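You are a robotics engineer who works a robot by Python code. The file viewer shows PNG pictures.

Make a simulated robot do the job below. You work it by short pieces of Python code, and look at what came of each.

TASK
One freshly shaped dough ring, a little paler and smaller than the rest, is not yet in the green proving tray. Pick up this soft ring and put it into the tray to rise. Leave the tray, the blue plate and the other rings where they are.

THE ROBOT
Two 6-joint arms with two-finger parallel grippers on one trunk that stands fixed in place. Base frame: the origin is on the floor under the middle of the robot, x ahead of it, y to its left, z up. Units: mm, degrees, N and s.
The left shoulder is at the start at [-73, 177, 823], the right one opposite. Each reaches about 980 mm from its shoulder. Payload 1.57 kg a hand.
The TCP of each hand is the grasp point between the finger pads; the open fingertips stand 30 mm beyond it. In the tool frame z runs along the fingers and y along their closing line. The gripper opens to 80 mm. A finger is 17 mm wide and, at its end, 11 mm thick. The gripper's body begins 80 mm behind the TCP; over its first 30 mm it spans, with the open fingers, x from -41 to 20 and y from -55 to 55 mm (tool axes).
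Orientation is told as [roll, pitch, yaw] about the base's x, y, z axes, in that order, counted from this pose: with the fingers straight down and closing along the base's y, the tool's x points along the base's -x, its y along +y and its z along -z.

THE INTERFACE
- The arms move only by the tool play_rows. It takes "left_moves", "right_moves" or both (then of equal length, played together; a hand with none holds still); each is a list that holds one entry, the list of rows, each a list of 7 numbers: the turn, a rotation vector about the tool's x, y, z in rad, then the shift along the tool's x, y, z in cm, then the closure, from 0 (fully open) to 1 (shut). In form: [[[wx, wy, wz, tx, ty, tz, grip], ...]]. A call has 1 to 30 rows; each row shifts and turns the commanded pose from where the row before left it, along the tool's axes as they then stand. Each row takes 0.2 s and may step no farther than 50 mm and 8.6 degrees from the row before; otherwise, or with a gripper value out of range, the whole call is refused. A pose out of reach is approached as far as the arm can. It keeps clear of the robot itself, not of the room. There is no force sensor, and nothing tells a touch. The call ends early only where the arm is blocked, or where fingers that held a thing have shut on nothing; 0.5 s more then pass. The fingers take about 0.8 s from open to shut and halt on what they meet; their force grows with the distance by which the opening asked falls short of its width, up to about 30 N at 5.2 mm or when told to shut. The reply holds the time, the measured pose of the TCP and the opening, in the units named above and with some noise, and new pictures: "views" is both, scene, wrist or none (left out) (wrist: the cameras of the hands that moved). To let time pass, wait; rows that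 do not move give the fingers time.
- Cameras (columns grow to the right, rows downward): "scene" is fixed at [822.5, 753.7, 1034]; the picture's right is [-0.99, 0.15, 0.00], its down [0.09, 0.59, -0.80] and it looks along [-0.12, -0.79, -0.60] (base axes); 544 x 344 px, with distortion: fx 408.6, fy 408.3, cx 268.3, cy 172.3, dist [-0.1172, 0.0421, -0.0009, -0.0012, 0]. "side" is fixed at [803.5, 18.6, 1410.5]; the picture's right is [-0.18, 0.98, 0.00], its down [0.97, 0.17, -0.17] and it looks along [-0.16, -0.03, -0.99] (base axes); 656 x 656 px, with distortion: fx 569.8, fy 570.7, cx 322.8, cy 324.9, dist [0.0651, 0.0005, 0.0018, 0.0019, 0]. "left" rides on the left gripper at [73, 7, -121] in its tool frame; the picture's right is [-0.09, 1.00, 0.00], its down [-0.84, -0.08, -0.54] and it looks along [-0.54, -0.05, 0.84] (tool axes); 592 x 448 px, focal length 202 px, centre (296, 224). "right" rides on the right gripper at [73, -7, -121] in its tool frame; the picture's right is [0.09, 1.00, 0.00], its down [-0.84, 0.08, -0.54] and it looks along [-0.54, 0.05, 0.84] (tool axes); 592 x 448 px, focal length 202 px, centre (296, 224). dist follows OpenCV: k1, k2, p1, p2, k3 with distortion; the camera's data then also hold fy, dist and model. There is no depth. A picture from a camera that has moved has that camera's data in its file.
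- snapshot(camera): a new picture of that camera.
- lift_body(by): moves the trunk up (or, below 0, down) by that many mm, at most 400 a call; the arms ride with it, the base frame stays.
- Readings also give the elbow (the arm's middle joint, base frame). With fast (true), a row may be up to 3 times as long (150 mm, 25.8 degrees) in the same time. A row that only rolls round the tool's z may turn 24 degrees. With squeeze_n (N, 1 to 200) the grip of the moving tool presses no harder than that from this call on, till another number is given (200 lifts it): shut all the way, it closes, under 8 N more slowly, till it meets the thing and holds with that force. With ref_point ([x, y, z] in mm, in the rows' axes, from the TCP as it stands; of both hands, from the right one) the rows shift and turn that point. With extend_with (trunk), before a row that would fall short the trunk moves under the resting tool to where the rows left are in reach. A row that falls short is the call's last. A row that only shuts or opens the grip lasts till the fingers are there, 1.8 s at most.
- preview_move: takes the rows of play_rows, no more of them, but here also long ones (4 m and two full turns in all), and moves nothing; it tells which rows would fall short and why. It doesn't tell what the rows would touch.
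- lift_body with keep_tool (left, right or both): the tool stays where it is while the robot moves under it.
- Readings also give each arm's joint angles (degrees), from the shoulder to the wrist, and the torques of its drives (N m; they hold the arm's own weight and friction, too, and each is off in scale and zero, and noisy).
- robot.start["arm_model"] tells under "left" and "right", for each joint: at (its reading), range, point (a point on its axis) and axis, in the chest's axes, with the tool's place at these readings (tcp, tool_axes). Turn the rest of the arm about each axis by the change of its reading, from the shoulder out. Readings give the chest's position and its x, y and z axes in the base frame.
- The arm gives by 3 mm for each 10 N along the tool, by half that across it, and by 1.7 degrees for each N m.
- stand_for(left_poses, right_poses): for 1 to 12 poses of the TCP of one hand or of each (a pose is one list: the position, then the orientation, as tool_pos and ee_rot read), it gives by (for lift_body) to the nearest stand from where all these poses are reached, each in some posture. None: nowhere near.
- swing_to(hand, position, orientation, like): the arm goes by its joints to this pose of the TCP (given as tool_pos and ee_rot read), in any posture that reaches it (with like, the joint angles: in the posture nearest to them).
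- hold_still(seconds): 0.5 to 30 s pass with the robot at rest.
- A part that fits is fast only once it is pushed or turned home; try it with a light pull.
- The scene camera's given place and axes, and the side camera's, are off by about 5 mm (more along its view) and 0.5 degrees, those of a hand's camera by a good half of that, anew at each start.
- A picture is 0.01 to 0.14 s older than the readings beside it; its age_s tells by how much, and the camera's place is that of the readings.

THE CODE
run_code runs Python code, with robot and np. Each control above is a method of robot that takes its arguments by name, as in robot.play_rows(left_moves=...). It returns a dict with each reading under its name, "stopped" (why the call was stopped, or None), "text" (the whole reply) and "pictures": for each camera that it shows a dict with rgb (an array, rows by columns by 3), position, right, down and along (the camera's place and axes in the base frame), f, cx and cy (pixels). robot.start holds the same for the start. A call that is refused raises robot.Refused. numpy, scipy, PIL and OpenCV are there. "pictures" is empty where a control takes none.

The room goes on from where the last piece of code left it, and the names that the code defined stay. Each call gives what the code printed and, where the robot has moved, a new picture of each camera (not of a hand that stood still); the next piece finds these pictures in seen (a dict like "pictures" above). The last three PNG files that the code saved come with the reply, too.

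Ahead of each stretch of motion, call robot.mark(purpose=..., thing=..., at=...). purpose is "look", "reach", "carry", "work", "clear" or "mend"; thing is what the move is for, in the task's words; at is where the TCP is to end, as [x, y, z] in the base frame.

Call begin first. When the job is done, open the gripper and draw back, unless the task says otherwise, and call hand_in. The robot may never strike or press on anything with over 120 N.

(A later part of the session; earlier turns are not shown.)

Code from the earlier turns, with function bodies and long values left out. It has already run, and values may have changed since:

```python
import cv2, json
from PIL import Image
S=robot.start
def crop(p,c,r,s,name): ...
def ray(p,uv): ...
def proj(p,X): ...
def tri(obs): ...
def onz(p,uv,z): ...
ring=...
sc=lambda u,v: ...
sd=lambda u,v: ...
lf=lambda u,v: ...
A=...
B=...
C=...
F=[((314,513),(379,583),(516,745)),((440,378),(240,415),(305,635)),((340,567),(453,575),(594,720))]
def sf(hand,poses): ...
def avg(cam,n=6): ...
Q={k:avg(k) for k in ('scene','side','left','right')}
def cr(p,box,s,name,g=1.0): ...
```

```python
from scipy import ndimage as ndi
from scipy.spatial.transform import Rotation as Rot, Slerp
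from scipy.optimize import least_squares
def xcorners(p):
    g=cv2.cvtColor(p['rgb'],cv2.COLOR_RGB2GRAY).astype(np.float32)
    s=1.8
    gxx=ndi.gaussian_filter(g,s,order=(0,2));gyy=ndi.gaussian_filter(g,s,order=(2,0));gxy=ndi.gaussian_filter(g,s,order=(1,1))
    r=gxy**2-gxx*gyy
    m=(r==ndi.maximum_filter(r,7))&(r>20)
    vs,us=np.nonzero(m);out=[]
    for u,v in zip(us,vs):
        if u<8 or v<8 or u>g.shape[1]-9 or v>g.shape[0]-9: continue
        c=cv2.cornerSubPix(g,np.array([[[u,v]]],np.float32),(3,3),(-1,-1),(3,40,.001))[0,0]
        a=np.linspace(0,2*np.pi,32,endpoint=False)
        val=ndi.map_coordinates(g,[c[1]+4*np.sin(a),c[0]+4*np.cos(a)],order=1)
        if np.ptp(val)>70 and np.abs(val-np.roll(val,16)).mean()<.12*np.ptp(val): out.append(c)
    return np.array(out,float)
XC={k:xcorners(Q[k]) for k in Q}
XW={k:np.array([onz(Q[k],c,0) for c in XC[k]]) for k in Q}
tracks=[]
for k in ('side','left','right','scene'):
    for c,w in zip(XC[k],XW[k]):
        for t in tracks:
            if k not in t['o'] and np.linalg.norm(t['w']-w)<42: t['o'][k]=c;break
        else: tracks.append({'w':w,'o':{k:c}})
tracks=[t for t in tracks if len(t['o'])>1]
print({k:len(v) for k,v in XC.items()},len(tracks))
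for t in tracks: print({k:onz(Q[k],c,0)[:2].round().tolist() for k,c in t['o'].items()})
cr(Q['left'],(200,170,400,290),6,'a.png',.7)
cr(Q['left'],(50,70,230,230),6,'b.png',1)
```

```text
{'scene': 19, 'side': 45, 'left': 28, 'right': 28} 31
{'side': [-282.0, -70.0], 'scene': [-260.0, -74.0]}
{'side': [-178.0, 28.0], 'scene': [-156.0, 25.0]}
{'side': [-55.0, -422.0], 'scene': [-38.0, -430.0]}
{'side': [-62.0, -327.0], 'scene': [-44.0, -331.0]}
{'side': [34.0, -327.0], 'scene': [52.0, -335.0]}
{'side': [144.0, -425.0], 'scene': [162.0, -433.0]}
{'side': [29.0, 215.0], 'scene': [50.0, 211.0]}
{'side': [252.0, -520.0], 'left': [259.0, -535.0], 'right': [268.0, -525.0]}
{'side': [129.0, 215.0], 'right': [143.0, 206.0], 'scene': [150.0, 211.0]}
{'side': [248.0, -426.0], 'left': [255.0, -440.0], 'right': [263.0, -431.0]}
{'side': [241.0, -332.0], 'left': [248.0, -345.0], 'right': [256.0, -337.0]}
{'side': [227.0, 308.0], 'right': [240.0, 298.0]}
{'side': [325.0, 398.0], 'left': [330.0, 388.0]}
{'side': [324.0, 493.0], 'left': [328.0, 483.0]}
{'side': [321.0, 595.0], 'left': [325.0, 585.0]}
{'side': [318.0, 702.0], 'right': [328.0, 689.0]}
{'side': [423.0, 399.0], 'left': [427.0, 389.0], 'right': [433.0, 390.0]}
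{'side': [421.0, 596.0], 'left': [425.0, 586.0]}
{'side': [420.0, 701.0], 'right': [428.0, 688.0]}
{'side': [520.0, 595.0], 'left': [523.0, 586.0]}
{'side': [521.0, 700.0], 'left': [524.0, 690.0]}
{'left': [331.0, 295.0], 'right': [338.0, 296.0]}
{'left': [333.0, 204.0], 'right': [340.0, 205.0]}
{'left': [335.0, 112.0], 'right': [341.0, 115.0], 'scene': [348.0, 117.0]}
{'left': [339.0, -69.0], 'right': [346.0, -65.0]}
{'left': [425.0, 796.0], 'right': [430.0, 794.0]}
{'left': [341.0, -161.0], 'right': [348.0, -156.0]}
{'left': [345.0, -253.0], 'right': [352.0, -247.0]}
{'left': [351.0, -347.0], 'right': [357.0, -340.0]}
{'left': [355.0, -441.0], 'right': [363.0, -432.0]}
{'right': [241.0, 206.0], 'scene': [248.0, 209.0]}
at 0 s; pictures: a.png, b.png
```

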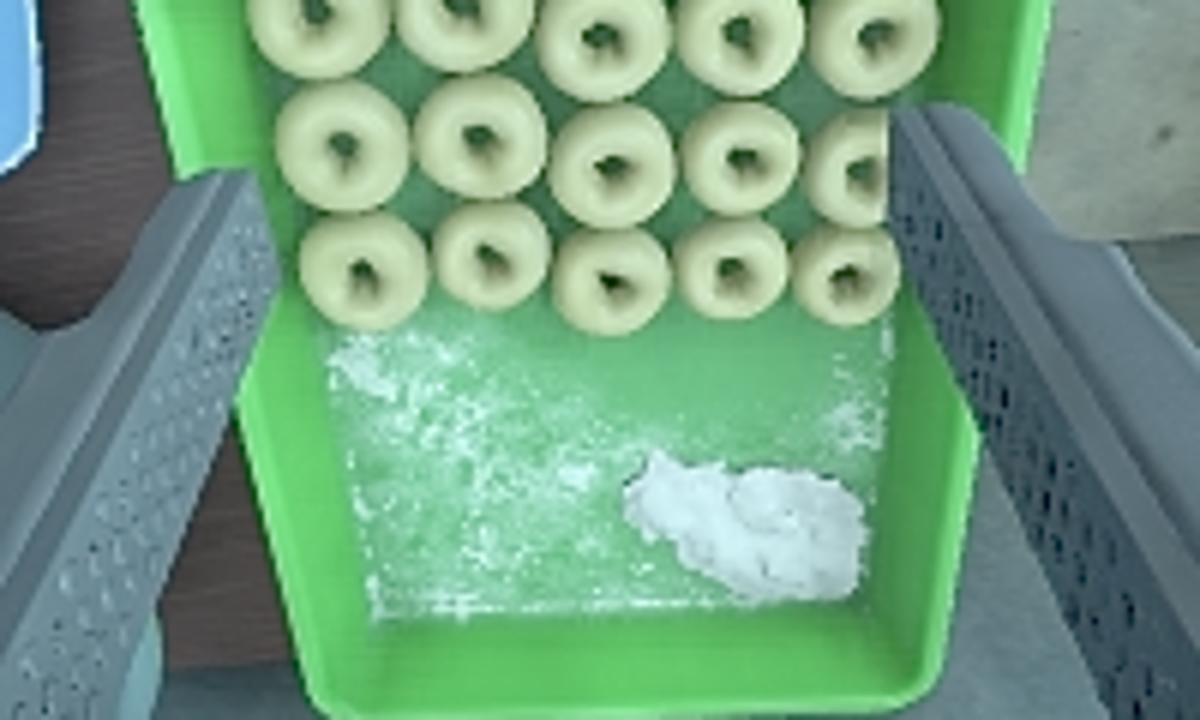

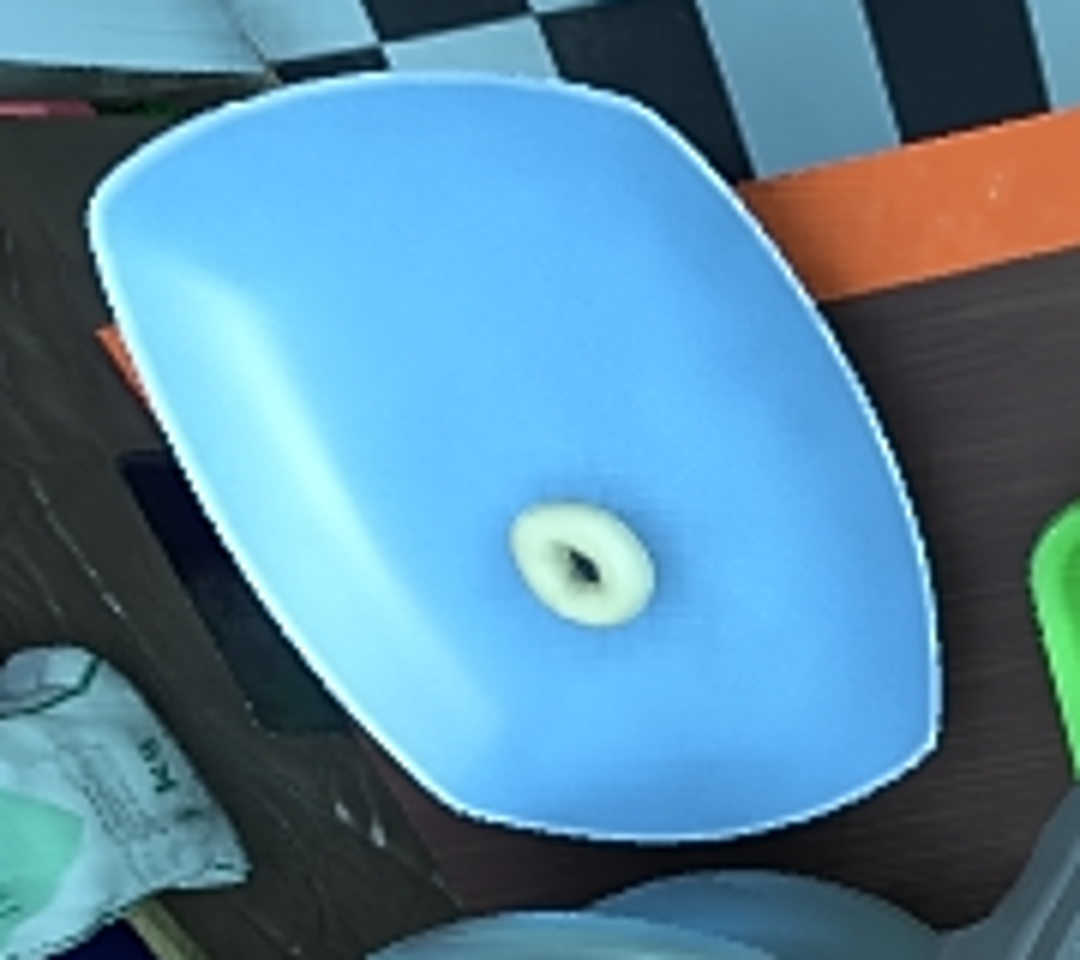

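```python
R0=np.diag([-1.,1,-1])
def Rof(rpy): return Rot.from_euler('xyz',rpy,degrees=True).as_matrix()@R0
def rpyof(R): return Rot.from_matrix(R@R0).as_euler('xyz',degrees=True)
def adj(p,d):
    R=np.array([p['right'],p['down'],p['along']]); U,_,Vt=np.linalg.svd(R); R=U@Vt
    q=dict(p); q['position']=p['position']+R.T@d[:3]
    R2=Rot.from_rotvec(np.radians(d[3:6])).as_matrix().T@R
    q['right'],q['down'],q['along']=R2; return q
TL=(np.array(S['left_tool_pos']),Rof(S['left_ee_rot']));TR=(np.array(S['right_tool_pos']),Rof(S['right_ee_rot']))
W=lambda T,x:T[0]+T[1]@np.array(x,float)
c6=lambda u,v:(200+u/6-.5,170+v/6-.5)
known=[('left',W(TL,[8,-40.1,30]),c6(250,170),1.),('left',W(TL,[-8,-40.1,30]),c6(280,275),1.),('left',W(TL,[8,40.1,30]),c6(892,108),1.),('left',W(TL,[-8,40.1,30]),c6(888,215),1.),
('scene',W(TL,[0,50,30]),(320+512/7-.5,885/7-.5),1.),('scene',W(TL,[0,-40.1,30]),(320+372/7-.5,706/7-.5),.7),('scene',W(TR,[0,50,30]),(320+282/7-.5,497/7-.5),1.),('scene',W(TR,[0,-40,30]),(320+202/7-.5,405/7-.5),.7),
('side',W(TL,[-8.5,-45.5,30]),(420+162/7-.5,130+692/7-.5),1.),('side',W(TL,[-8.5,45.5,30]),(420+665/7-.5,130+774/7-.5),1.),('side',W(TR,[-8.5,-45.5,30]),(110+420/7-.5,40+706/7-.5),1.),('side',W(TR,[-8.5,45.5,30]),(110+842/7-.5,40+777/7-.5),1.)]
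for k,X,uv,s in known: print(k,(proj(Q[k],X)[0]-uv).round(1))
free=[{'scene':sc(*a),'side':sd(*b),'left':lf(*c)} for a,b,c in zip(A,B,C)]
free=[f for i,f in enumerate(free) if i not in (4,13)]
ring['left']=(50+582/6-.5,70+565/6-.5)
free.append(ring)
names=['scene','side','left','right']
def res(x):
    cams={k:adj(Q[k],x[6*i:6*i+6]) for i,k in enumerate(names)}
    r=[x[:12]/np.array([3,3,5,.3,.3,.3]*2),x[12:24]/np.array([1.8,1.8,2.5,.2,.2,.2]*2)]
    n=24
    for t in tracks:
        X=[x[n],x[n+1],x[-1]];n+=2
        for k,c in t['o'].items(): r.append((proj(cams[k],X)[0]-c)/.25)
    for f in free:
        X=x[n:n+3];n+=3
        for k,c in f.items(): r.append((proj(cams[k],X)[0]-c)/.4)
    for k,X,uv,s in known: r.append((proj(cams[k],X)[0]-uv)/s)
    r.append([x[-1]/2])
    return np.concatenate(r)
x0=np.concatenate([np.zeros(24)]+[t['w'][:2] for t in tracks]+[tri([(Q[k],c) for k,c in f.items()])[0] for f in free]+[[0]])
sol=least_squares(res,x0,loss='soft_l1')
x=sol.x;print(sol.cost,len(sol.fun),x[:24].reshape(4,6).round(2),x[-1])
D={k:x[6*i:6*i+6] for i,k in enumerate(names)}
K={k:adj(Q[k],D[k]) for k in names}
for k,X,uv,s in known: print(k,(proj(K[k],X)[0]-uv).round(1))
for f in free: print(tri([(K[k],c) for k,c in f.items()]))
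for a,b,c in F: print('flour',tri([(K['scene'],sc(*a)),(K['side'],sd(*b)),(K['left'],lf(*c))]))
print('table flour',tri([(K['scene'],sc(893,378)),(K['side'],sd(366,15)),(K['left'],lf(255,38)),(K['right'],(430.5,194))]))
pc=[{'scene':(725,266),'side':(262,66),'right':(212,80),'left':(92,205)},{'scene':(922,560),'side':(868,143),'right':(945,112),'left':(640,103)},{'scene':(285,650),'side':(795,827),'left':(935,742)},{'right':(185,768),'left':(455,808)}]
off={'scene':(250,98,8),'side':(165,185,6),'right':(245,130,7),'left':(50,70,6)}
for f in pc: print('plate corner',tri([(K[k],(off[k][0]+c[0]/off[k][2]-.5,off[k][1]+c[1]/off[k][2]-.5)) for k,c in f.items()]))
for a,b,c in [((820,248),(262,38),(92,182)),((950,680),(785,142),(985,145)),((112,285),(112,752),(262,985)),((40,745),(672,878),(865,968))]: print('tray corner',tri([(K['scene'],sc(*a)),(K['side'],sd(*b)),(K['left'],lf(*c))]))
print('spatula',tri([(K['scene'],(259,76)),(K['side'],(131,300)),(K['left'],(51,266))]))
```

```text
left [ 3.9 -1.4]
left [ 3.2 -1.9]
left [-3.8  0.4]
left [-3.8  0.4]
scene [2.2 0.8]
scene [2.6 1.3]
scene [1.3 2. ]
scene [1.9 2.3]
side [-4.6  5.2]
side [-5.7  5.1]
side [-2.6  5.5]
side [-2.   5.9]
24.183691912565667 265 [[ 8.080e+00  3.600e-01  1.068e+01 -2.000e-01  1.000e-02 -3.600e-01]
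 [-9.000e-01  2.430e+00  5.930e+00 -2.300e-01 -2.300e-01 -1.000e-01]
 [-9.400e-01 -1.060e+00  8.070e+00 -2.000e-02  1.500e-01  2.700e-01]
 [ 4.100e-01 -1.560e+00 -4.400e-01  9.000e-02 -5.000e-02  1.800e-01]] -0.9332283784453727
left [ 1.8 -1.3]
left [ 1.4 -1. ]
left [-0.7 -0.4]
left [-0.9  0.5]
scene [-0.4 -0.8]
scene [ 0.2 -0.8]
scene [-0.2 -0.1]
scene [0.4 0.1]
side [-0.3  0.3]
side [-0.5  0.4]
side [-0.5 -0.1]
side [0.5 0.5]
(array([607.3,  60.1, 374.5]), [0.4, 0.3, 0.6])
(array([610. , 117.4, 374.5]), [0.5, 0.3, 0.7])
(array([628.5, 171. , 373.2]), [0.4, 0.6, 0.5])
(array([631.7, 225.1, 373.5]), [0.3, 0.4, 0.6])
(array([666. ,  57.9, 374.6]), [0.6, 0.2, 0.6])
(array([668.2, 116.5, 372.8]), [0.4, 0.3, 0.4])
(array([686.3, 170. , 373.3]), [0.3, 0.4, 0.2])
(array([687.9, 224.5, 374.4]), [0.4, 0.2, 0.3])
(array([726.3,  55.9, 374.1]), [0.0, 0.2, 0.3])
(array([724.2, 113.5, 373.6]), [0.2, 0.4, 0.2])
(array([742.4, 165.3, 373.8]), [0.3, 0.5, 0.5])
(array([741.3, 219.1, 373.3]), [0.2, 0.3, 0.2])
(array([ 566.6, -180.4,  371.8]), [0.7, 0.1, 0.2, 0.5])
flour (array([863.1, 137.7, 361.9]), [0.3, 0.3, 0.2])
flour (array([784.6,  41.6, 361.9]), [2.9, 3.4, 1.4])
flour (array([850.2, 179. , 363.3]), [0.5, 0.8, 0.8])
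table flour (array([522.5,  75.6, 359.5]), [1.8, 0.6, 1.0, 0.5])
plate corner (array([ 438.9, -270.1,  387.6]), [3.0, 0.4, 0.8, 1.9])
plate corner (array([428.9, -80.3, 387.6]), [0.3, 0.9, 0.3, 0.5])
plate corner (array([646.6, -62.5, 387.1]), [1.8, 1.4, 0.5])
plate corner (array([ 655.7, -270.6,  389.9]), [1.1, 1.1])
tray corner (array([557.7,  16.1, 411.2]), [3.7, 4.5, 3.5])
tray corner (array([573. , 325.5, 411.1]), [3.0, 3.4, 1.2])
tray corner (array([972.5,  -3.8, 415.5]), [1.1, 5.5, 5.2])
tray corner (array([981.5, 308.8, 418.8]), [1.1, 0.2, 1.3])
spatula (array([ 684.9, -296.6,  570.1]), [1.5, 0.4, 1.4])
at 0 s; pictures: none, as the robot has not moved
```

```python
cr(Q['left'],(130,320,460,390),4,'a.png',.5)
cr(Q['right'],(130,300,460,370),4,'b.png',.5)
cr(Q['right'],(200,170,400,290),6,'c.png',.6)
import math
def leanpose(pos,lean,yaw): return list(pos)+[0,-lean,yaw]
for yaw in (-15,-30,-40):
    print('pick',yaw,[(l,sf('left',[leanpose([556,-174,394],l,yaw)])) for l in (10,15,20,25,30,35,40)])
for xx in (760,770,780,790):
    print('place',xx,[(l,sf('left',[leanpose([xx,112,392],l,-4)])) for l in (30,33,36,39,42,45,48)])
```

```text
pick -15 [(10, -100.0), (15, 0.0), (20, 0.0), (25, 0.0), (30, 0.0), (35, 0.0), (40, 0.0)]
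pick -30 [(10, -100.0), (15, -100.0), (20, -100.0), (25, -100.0), (30, -100.0), (35, -100.0), (40, -100.0)]
pick -40 [(10, -100.0), (15, -100.0), (20, -100.0), (25, -100.0), (30, -100.0), (35, -100.0), (40, -100.0)]
place 760 [(30, None), (33, -100.0), (36, -100.0), (39, -100.0), (42, -100.0), (45, -100.0), (48, -100.0)]
place 770 [(30, None), (33, None), (36, -100.0), (39, -100.0), (42, -100.0), (45, -100.0), (48, -100.0)]
place 780 [(30, None), (33, None), (36, None), (39, -100.0), (42, -100.0), (45, -100.0), (48, -100.0)]
place 790 [(30, None), (33, None), (36, None), (39, None), (42, None), (45, -100.0), (48, -100.0)]
at 0 s; pictures: scene, side, a.png, b.png, c.png
```

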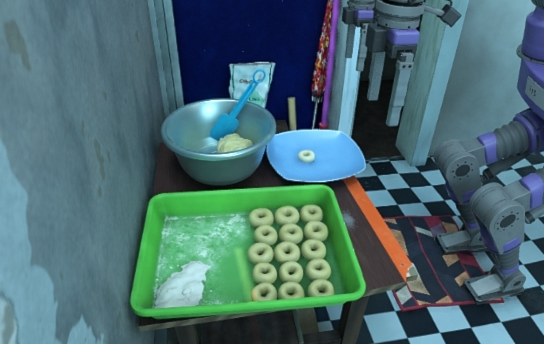

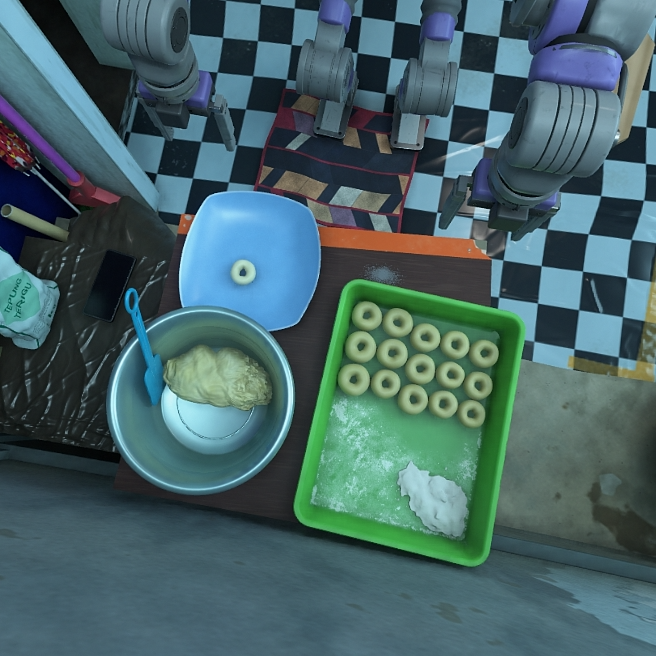

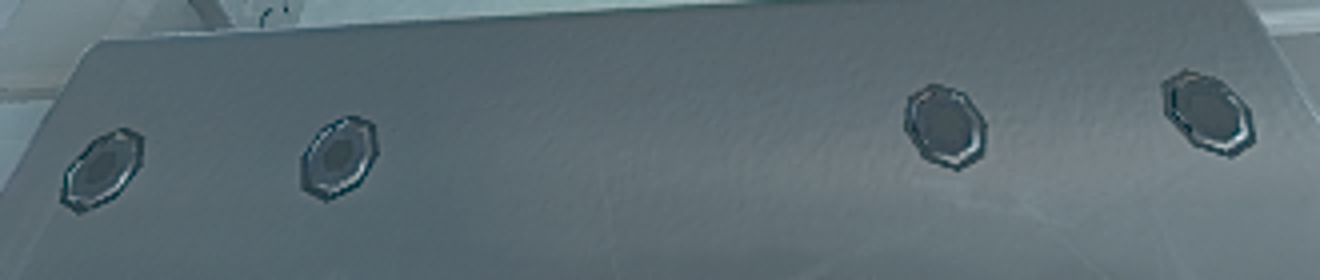

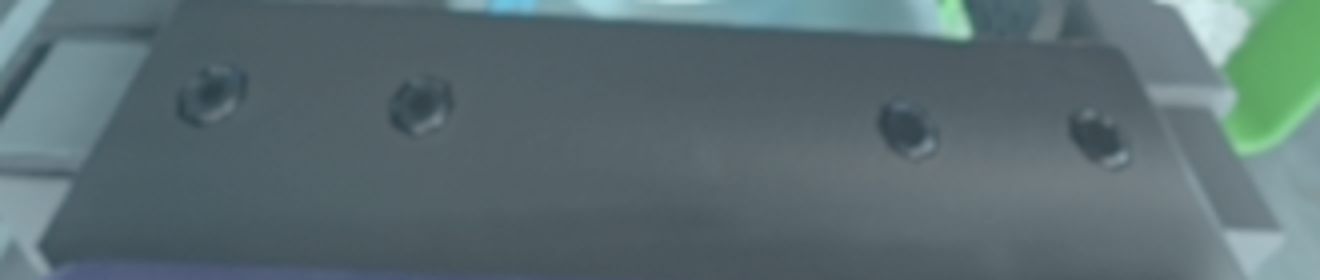

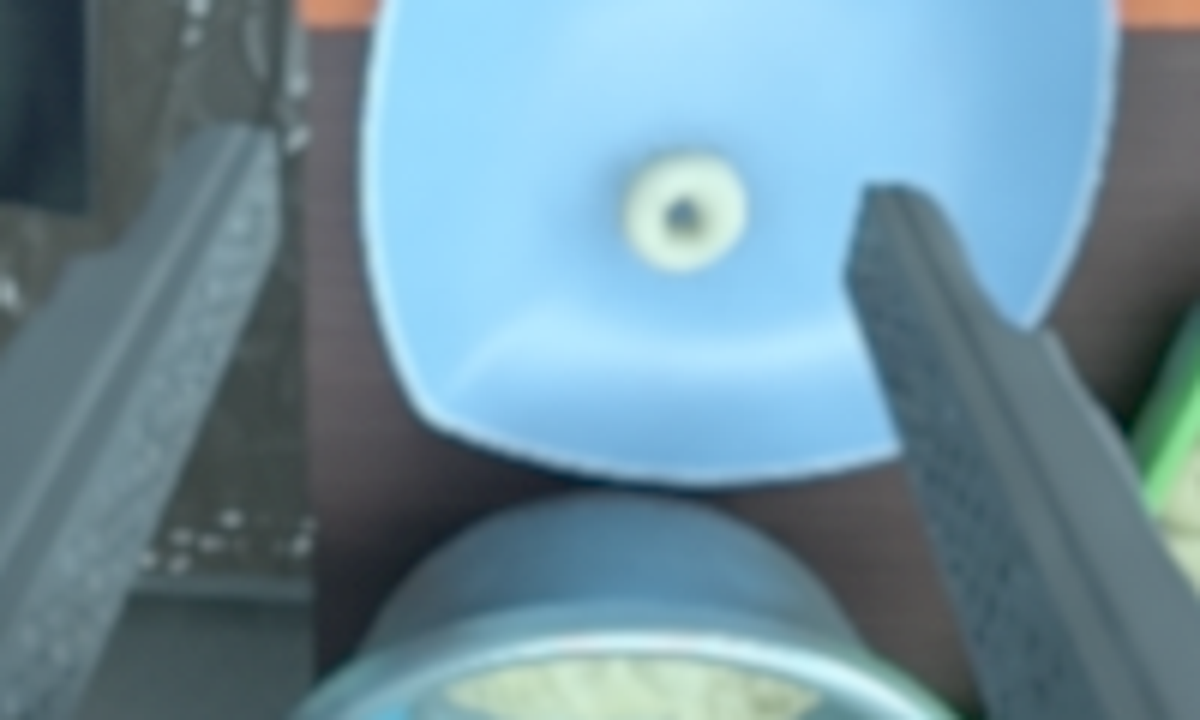

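```python
known+= [('right',W(TR,[8,-40,30]),c6(274,128),1.),('right',W(TR,[-8,-40,30]),c6(280,228),1.),('right',W(TR,[8,40,30]),c6(865,185),1.),('right',W(TR,[-8,40,30]),c6(843,277),1.)]
scr={'left':[(130+u/4-.5,320+v/4-.5) for u,v in [(102,171),(339,158),(946,127),(1209,114)]],'right':[(130+u/4-.5,300+v/4-.5) for u,v in [(212,95),(421,105),(909,131),(1101,140)]]}
def res(x):
    cams={k:adj(Q[k],x[6*i:6*i+6]) for i,k in enumerate(names)}
    r=[x[:12]/np.array([4,4,10,.3,.3,.3]*2),x[12:24]/np.array([2,2,7,.2,.2,.2]*2)]
    n=24
    for t in tracks:
        X=[x[n],x[n+1],x[-1]];n+=2
        for k,c in t['o'].items(): r.append((proj(cams[k],X)[0]-c)/.25)
    for f in free:
        X=x[n:n+3];n+=3
        for k,c in f.items(): r.append((proj(cams[k],X)[0]-c)/.4)
    sx,sz,y1,y2=x[n:n+4]
    for k,T in (('left',TL),('right',TR)):
        for yy,c in zip((-y2,-y1,y1,y2),scr[k]): r.append((proj(cams[k],W(T,[sx,yy,sz]))[0]-c)/1.5)
    for k,X,uv,s in known: r.append((proj(cams[k],X)[0]-uv)/s)
    r.append([x[-1]/1.5])
    return np.concatenate(r)
x1=np.concatenate([x[:-1],[18,-75,20,36],[0]])
sol=least_squares(res,x1,loss='soft_l1');x2=sol.x
print(sol.cost,x2[:24].reshape(4,6).round(2),x2[-5:].round(1))
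D={k:x2[6*i:6*i+6] for i,k in enumerate(names)}
K={k:adj(Q[k],D[k]) for k in names}
for k,X,uv,s in known: print(k,(proj(K[k],X)[0]-uv).round(1))
for f in free[8:]: print(tri([(K[k],c) for k,c in f.items()]))
for a,b,c in F: print('flour',tri([(K['scene'],sc(*a)),(K['side'],sd(*b)),(K['left'],lf(*c))]))
print('cam in tool',TL[1].T@(Q['left']['position']-TL[0]),TR[1].T@(Q['right']['position']-TR[0]))
ob=[('side',(107,402)),('side',(200,306)),('side',(295,398)),('side',(197,494)),('side',(268,332)),('side',(133,467)),('scene',(161,131)),('scene',(276,124)),('scene',(218,99)),('scene',(215,160))]
a=np.linspace(0,2*np.pi,1500)
def rb(v):
    X=np.c_[v[0]+v[3]*np.cos(a),v[1]+v[3]*np.sin(a),np.full_like(a,v[2])]
    return [np.linalg.norm(proj(K[k],X)-c,axis=1).min() for k,c in ob]
sb=least_squares(rb,[790,-190,480,150],diff_step=1e-3);print('bowl',sb.x.round(),np.round(sb.fun,1))
```

```text
22.21099786957871 [[ 9.05  0.6  12.79 -0.18 -0.02 -0.37]
 [ 0.23  2.29  8.33 -0.22 -0.28 -0.12]
 [-0.9  -1.28  9.53  0.02  0.12  0.23]
 [ 1.92 -0.93 -0.1   0.11 -0.1   0.12]] [ 19.3 -88.6  17.9  32.6   0.1]
left [ 1.3 -1.2]
left [ 1.  -0.7]
left [-0.1 -0.3]
left [-0.4  0.8]
scene [-0.4 -1. ]
scene [ 0.1 -1. ]
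scene [-0.2 -0.3]
scene [ 0.4 -0.1]
side [-0.3  0.3]
side [-0.3  0.4]
side [-1.2 -0.5]
side [-0.   0.2]
right [ 0.6 -0.1]
right [0.4 0.7]
right [-0.2 -1.3]
right [-0.6  0.1]
(array([725.7,  56. , 374.4]), [0.0, 0.2, 0.2])
(array([723.6, 113.5, 373.9]), [0.2, 0.4, 0.2])
(array([741.7, 165.1, 374. ]), [0.3, 0.4, 0.4])
(array([740.6, 218.8, 373.5]), [0.2, 0.4, 0.2])
(array([ 566.6, -179.5,  372.5]), [0.7, 0.2, 0.3, 0.3])
flour (array([862.1, 137.6, 362. ]), [0.4, 0.3, 0.2])
flour (array([783.8,  41.8, 362.2]), [2.9, 3.4, 1.5])
flour (array([849.2, 178.7, 363.4]), [0.6, 0.9, 0.9])
cam in tool [  74.5    7.8 -120.4] [  75.78677965   -7.2866528  -122.24536278]
bowl [ 805. -181.  485.  148.] [0.4 0.5 0.4 0.2 0.7 0.4 0.2 0.6 1.4 1. ]
at 0 s; pictures: none, as the robot has not moved
```

```python
robot.mark(purpose="reach",thing="pale dough ring",at=[534,169,626])
r=robot.lift_body(by=-104,keep_tool="right")
print(r['text'])
```

```text
time_s: 2.3
left_tool_pos: [533.6, 168.7, 627.7]
left_ee_rot: [0.0, 0.0, 0.0]
left_finger_gap: 80.2
left_joint angles: [-0.8, 22.1, 0.0, 99.4, -0.2, 76.0, 0.8]
left_joint torques: [-0.5, -17.55, 0.47, -7.83, -0.27, 0.1, 0.1]
left_elbow: [143.0, 177.9, 998.1]
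right_tool_pos: [441.8, -231.9, 651.0]
right_ee_rot: [0.1, -0.1, 0.0]
right_finger_gap: 79.9
right_joint angles: [7.2, 6.9, 0.0, 103.5, 1.9, 76.0, -7.5]
right_joint torques: [2.28, -15.84, -0.09, -8.58, 0.33, -0.06, 0.13]
right_elbow: [65.6, -181.4, 1038.8]
trunk travel left (down, up): [-1.0, 326.0]
chest position: [-86.4, -0.2, 726.5]
chest axes: [[0.9702, 0.0, -0.2424], [0.0, 1.0, 0.0], [0.2424, 0.0, 0.9702]]
at 2 s; pictures: scene, left, side
```

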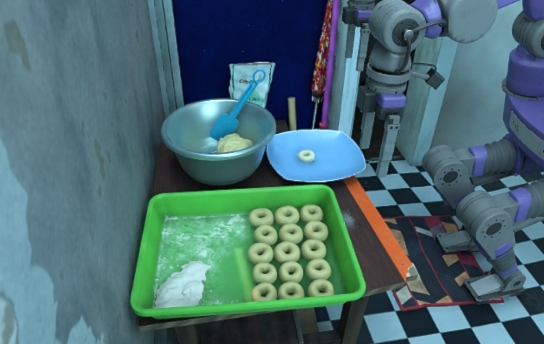

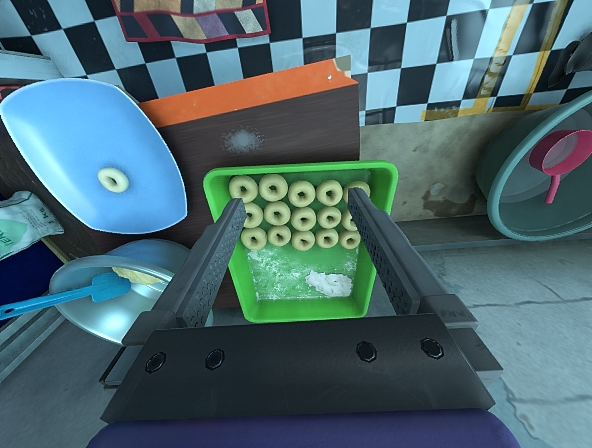

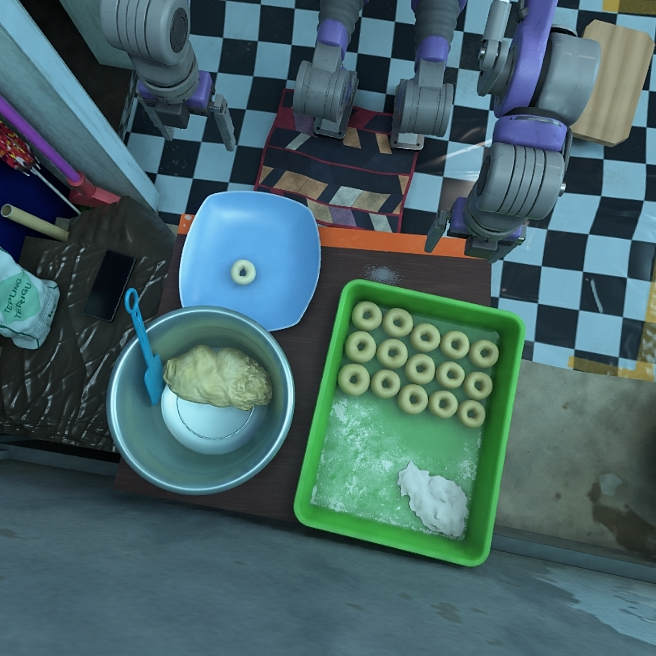

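```python
L1=avg('left');T1=(np.array(r['left_tool_pos']),Rof(r['left_ee_rot']))
cur=(np.array(r['left_tool_pos'],float),Rof(r['left_ee_rot']))
def torows(start,poses,grips):
    p,R=start;rows=[]
    for (q,Rq),g in zip(poses,grips):
        rows.append([*Rot.from_matrix(R.T@Rq).as_rotvec(),*(R.T@(q-p)/10),g]);p,R=q,Rq
    return [[float(v) for v in row] for row in rows]
def bez(pts,t):
    pts=[np.array(p,float) for p in pts]
    while len(pts)>1: pts=[(1-t)*a+t*b for a,b in zip(pts,pts[1:])]
    return pts[0]
def path(start,ctrl,end,n,ease=True):
    sl=Slerp([0,1],Rot.from_matrix([start[1],end[1]]));out=[]
    for i in range(1,n+1):
        t=i/n
        if ease: t=.25*t+.75*(3*t*t-2*t**3)
        t=min(t,1.)
        out.append((bez([start[0],*ctrl,end[0]],t),sl(t).as_matrix()))
    return out
LEAN=41;YAW=-42
Rg=Rof([0,-LEAN,YAW]);hd=np.array([np.cos(np.radians(YAW)),np.sin(np.radians(YAW)),0])
G=np.array([566.6,-179.5,395.])-14*hd
PRE=G-30*Rg[:,2]+[0,0,20]
Rp=Rof([0,-LEAN,-5]);PL=np.array([775,101,393.])
print(G,PRE,'wrist',PRE-220*Rg[:,2])
p1=path(cur,[[530,-50,570]],(PRE,Rg),14)
p2=path((PRE,Rg),[],(G,Rg),2)
p3=path((G,Rg),[G+[0,10,100],[640,40,480],PL+[-25,0,90]],(PL,Rp),13)
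rows=torows(cur,p1+p2+p3,[.2]*29)
print(np.round([np.linalg.norm(q[3:6]) for q in rows],1))
print(robot.preview_move(left_moves=[rows])['text'])
for dx in (5,10,15):
    rows=torows(cur,p1+p2+p3+[(PL+[dx,0,0],Rp)],[.2]*30)
    print(dx,robot.preview_move(left_moves=[rows])['text'])
```

```text
[ 556.19597244 -170.13217151  395.        ] [ 541.56956627 -156.96249623  437.64128741] wrist [434.30925429 -60.38487754 603.67739506]
[1.3 2.1 2.8 3.3 3.6 3.7 3.7 3.6 3.4 3.1 2.7 2.2 1.7 1.  2.3 2.3 1.2 2.
 2.8 3.8 4.7 5.2 5.3 4.8 3.9 3.1 2.4 1.8 1.2]
every row is in reach
5 every row is in reach
10 every row is in reach
15 every row is in reach
at 2 s; pictures: scene, side
```

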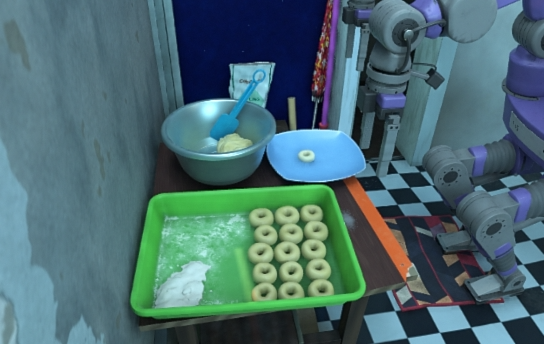

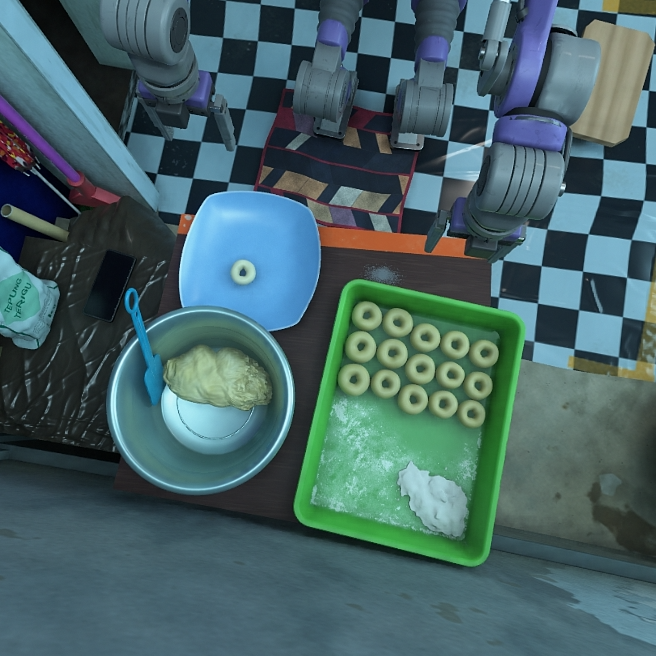

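```python
LEAN=40;Rg=Rof([0,-LEAN,YAW]);Rp=Rof([0,-LEAN,-5])
PRE=G-30*Rg[:,2]+[0,0,18]
p1=path(cur,[[530,-50,570]],(PRE,Rg),13)
rows=torows(cur,p1,list(np.clip(np.arange(1,14)/4,0,1)*.2))
print(np.round([np.linalg.norm(q[3:6]) for q in rows],1),np.degrees([np.linalg.norm(q[:3]) for q in rows]).round(1))
robot.mark(purpose="reach",thing="pale dough ring",at=[float(v) for v in G.round()])
r=robot.play_rows(left_moves=[rows]);cur=p1[-1]
print(r['text'],PRE)
L2=avg('left');T2=(np.array(r['left_tool_pos']),Rof(r['left_ee_rot']))
R2=avg('right');SC2=avg('scene');SD2=avg('side')
cr(L2,(200,150,400,310),6,'a.png',.9)
cr(R2,(250,100,450,260),6,'b.png',.9)
cr(SC2,(260,80,380,190),8,'c.png',.9)
```

```text
[1.4 2.4 3.1 3.6 3.9 4.  4.  3.8 3.5 3.1 2.5 1.9 1.1] [1.8 3.1 4.2 5.  5.6 5.9 6.1 5.9 5.6 5.  4.2 3.1 1.8]
time_s: 5.2
left_tool_pos: [542.8, -156.8, 435.1]
left_ee_rot: [-0.2, -40.0, -41.8]
left_finger_gap: 64.2
left_joint angles: [-25.3, 45.8, 0.0, 137.3, 10.3, 39.6, -25.0]
left_joint torques: [-2.29, -19.61, 0.48, -5.03, -0.01, -0.41, 0.06]
left_elbow: [216.8, 73.1, 899.2]
right_tool_pos: [442.0, -231.8, 650.7]
right_ee_rot: [0.0, -0.1, 0.0]
right_finger_gap: 79.9
right_joint angles: [7.2, 7.0, 0.0, 103.6, 1.9, 76.0, -7.5]
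right_joint torques: [2.56, -16.26, -0.42, -8.73, 0.39, -0.08, 0.14]
right_elbow: [66.0, -180.5, 1041.5]
left joints allow a turn about the tool's z of: [140.0, -190.0]
trunk travel left (down, up): [-1.0, 326.0]
chest position: [-86.3, -0.2, 726.5]
chest axes: [[0.9702, 0.0, -0.2425], [0.0, 1.0, 0.0], [0.2425, 0.0, 0.9702]] [ 541.86544386 -157.22890562  435.98133329]
at 5 s; pictures: scene, left, side, a.png, b.png, c.png
```

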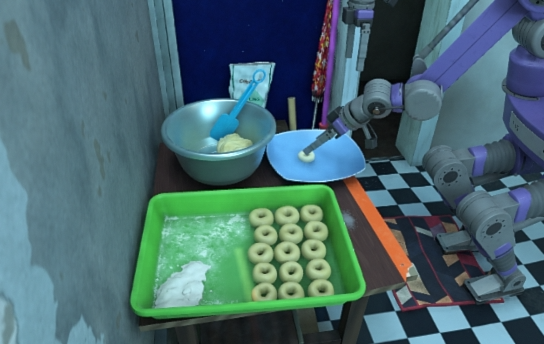

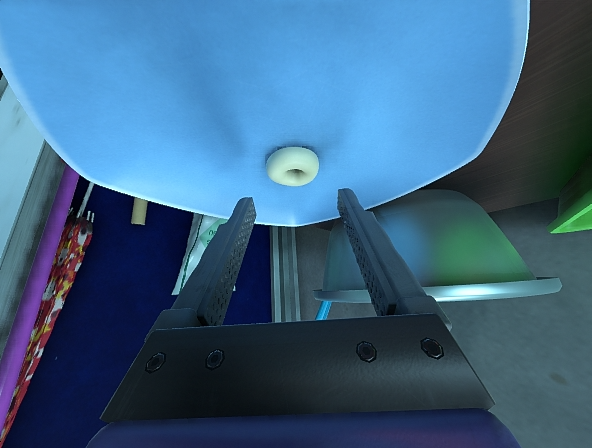

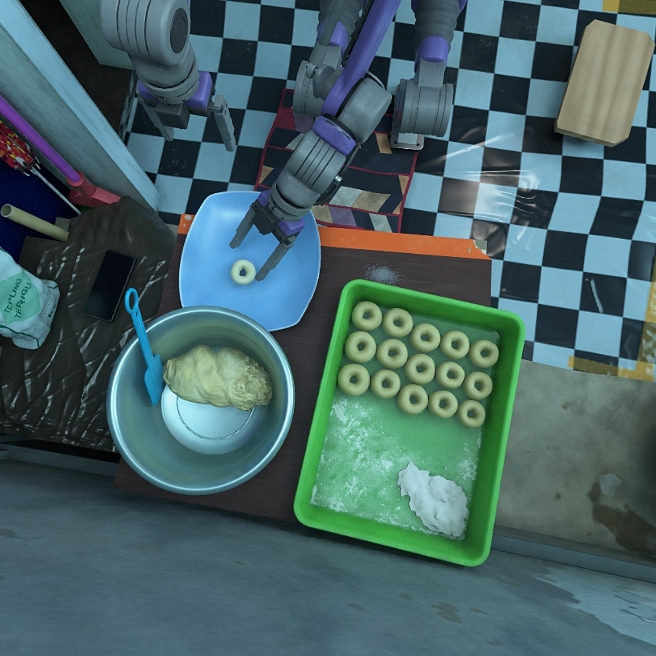

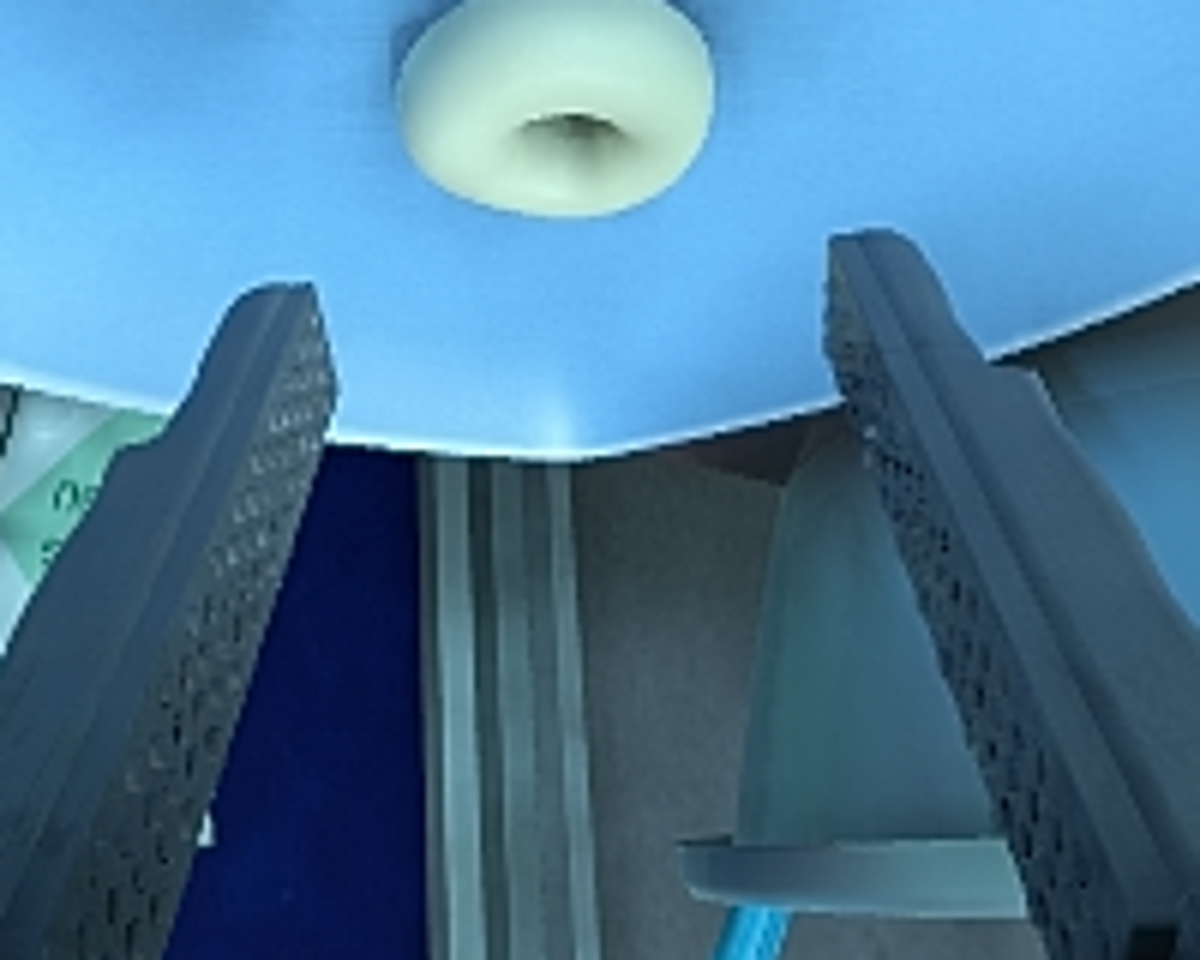

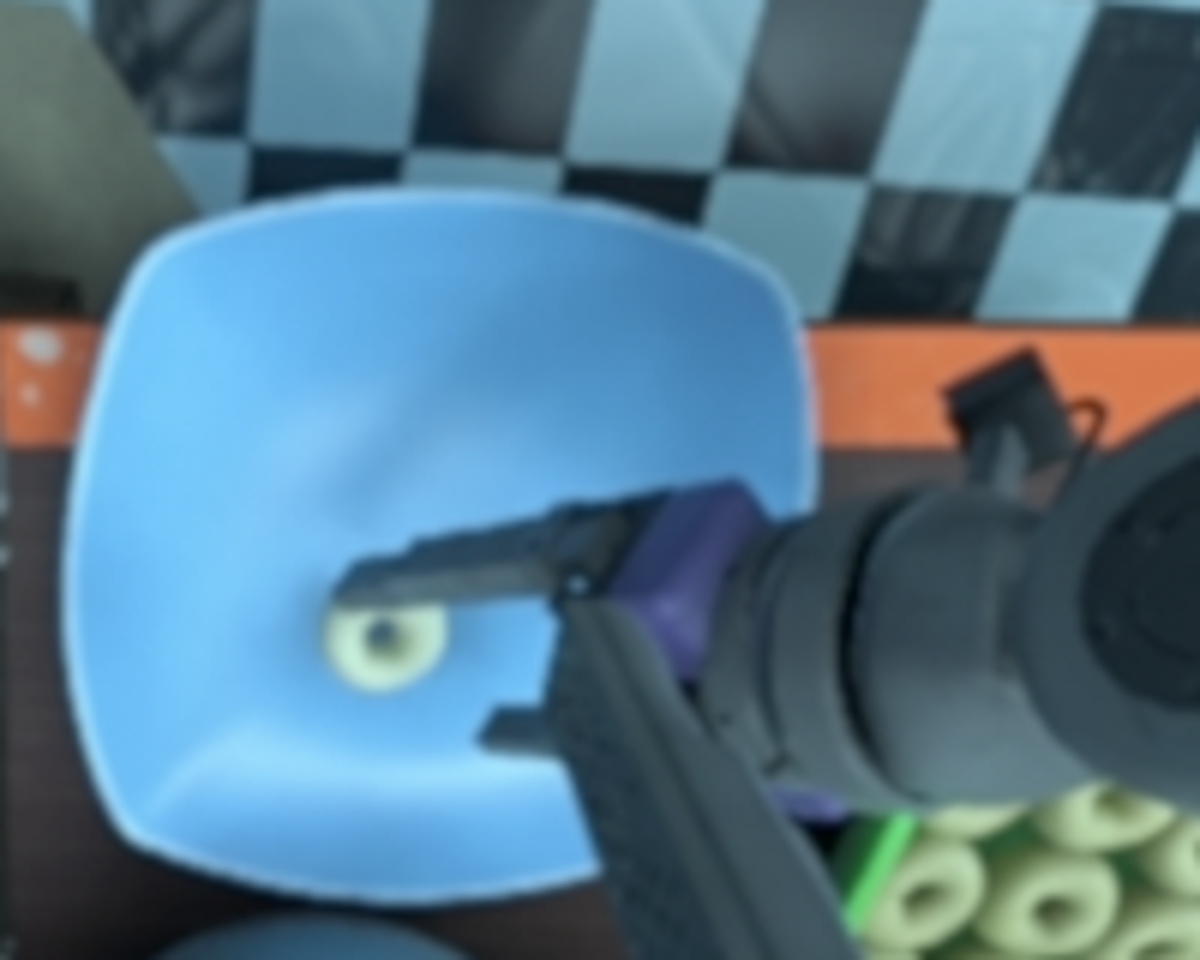

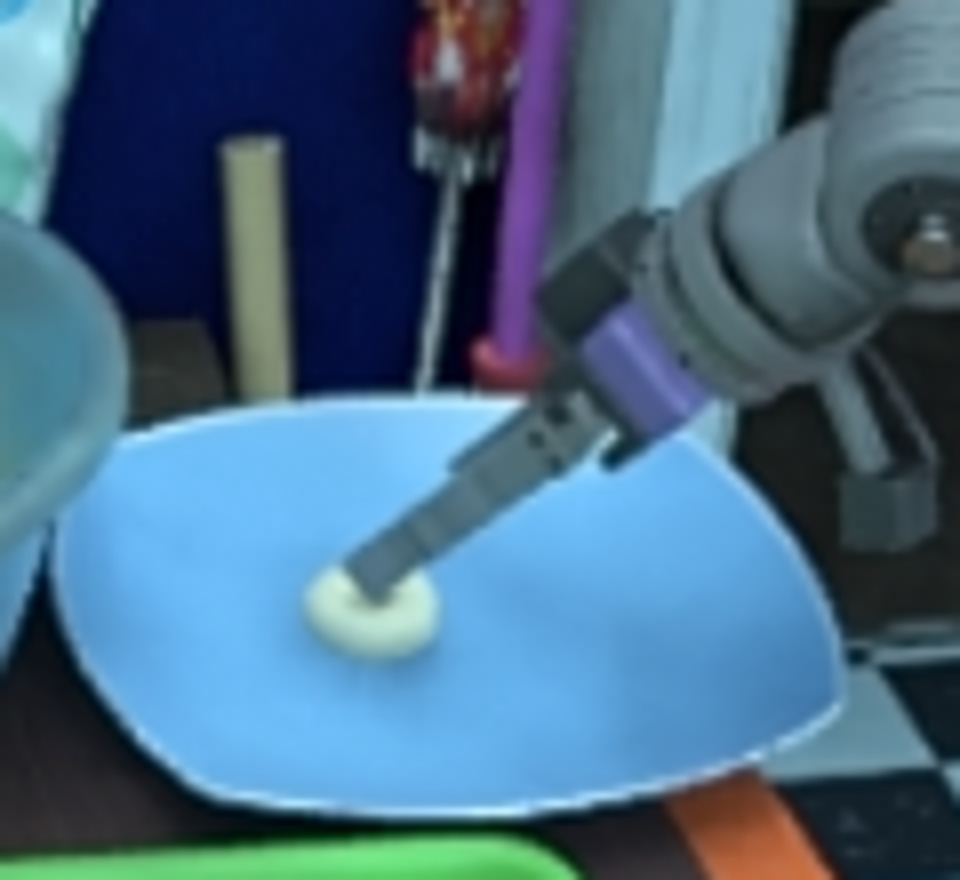

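```python
def contour(p,c,rad,chan='rb'):
    u0,v0=int(c[0])-rad,int(c[1])-rad
    a=p['rgb'][v0:v0+2*rad,u0:u0+2*rad].astype(np.float32)
    f=(a[...,0]-a[...,2])/(a.sum(2)+30)
    s=8;f=cv2.resize(f,None,fx=s,fy=s,interpolation=cv2.INTER_CUBIC)
    th=(np.percentile(f,95)+np.percentile(f,30))/2
    cs,_=cv2.findContours((f>th).astype(np.uint8),cv2.RETR_EXTERNAL,cv2.CHAIN_APPROX_NONE)
    cc=max(cs,key=cv2.contourArea)[:,0]
    return (cc+.5)/s-.5+[u0,v0]
views=[K['scene'],K['side'],K['left'],K['right'],adj(L1,D['left']),adj(L2,D['left'])]
RC=np.array([566.6,-179.5,372.5])
conts=[contour(v,proj(v,RC)[0],rad) for v,rad in zip(views,(14,20,18,16,24,34))]
ang=np.linspace(0,2*np.pi,24,endpoint=False);dirs=np.c_[np.cos(ang),np.sin(ang)]
th,ph=np.meshgrid(np.linspace(0,2*np.pi,90),np.linspace(-np.pi/2,np.pi/2,21));th=th.ravel();ph=ph.ravel()
def torus(v):
    rr=v[3]-8.5+8.5*np.cos(ph)+v[7]*np.cos(2*th)+v[8]*np.sin(2*th)
    X=np.c_[rr*np.cos(th),rr*np.sin(th),v[4]*np.sin(ph)]
    return Rot.from_rotvec([v[5],v[6],0]).apply(X)+v[:3]
def rt(v): return np.concatenate([(proj(p,torus(v))@dirs.T).max(0)-(c@dirs.T).max(0) for p,c in zip(views,conts)])
st=least_squares(rt,[*RC,23,9,0,0,0,0]);print(st.x.round(2),np.sqrt((st.fun.reshape(6,-1)**2).mean(1)).round(2))
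def draw(p,box,s,name,pts,lines=()):
    a=np.array(Image.fromarray(p['rgb']).crop(box).resize(((box[2]-box[0])*s,(box[3]-box[1])*s),Image.BICUBIC))
    for u in proj(p,pts): cv2.circle(a,(int((u[0]+.5-box[0])*s),int((u[1]+.5-box[1])*s)),3,(255,0,0),-1)
    Image.fromarray(a).save(name)
tips=[W(T2,[sx,sy*yy,30]) for sx in (-8.5,8.5) for sy in (-1,1) for yy in (32.1,43.1)]
draw(views[5],(220,130,370,230),7,'a.png',np.vstack([tips,torus(st.x)[::13]]))
draw(adj(SD2,D['side']),(210,220,290,300),11,'b.png',np.vstack([tips,st.x[:3]]))
draw(adj(SC2,D['scene']),(285,125,345,175),14,'c.png',np.vstack([tips,st.x[:3]]))
```

```text
[ 5.6640e+02 -1.8014e+02  3.7239e+02  2.3190e+01  8.0800e+00 -1.2000e-01
  2.0000e-02  4.3000e-01  4.0000e-02] [0.21 0.22 0.35 0.33 0.39 0.67]
at 5 s; pictures: a.png, b.png, c.png
```

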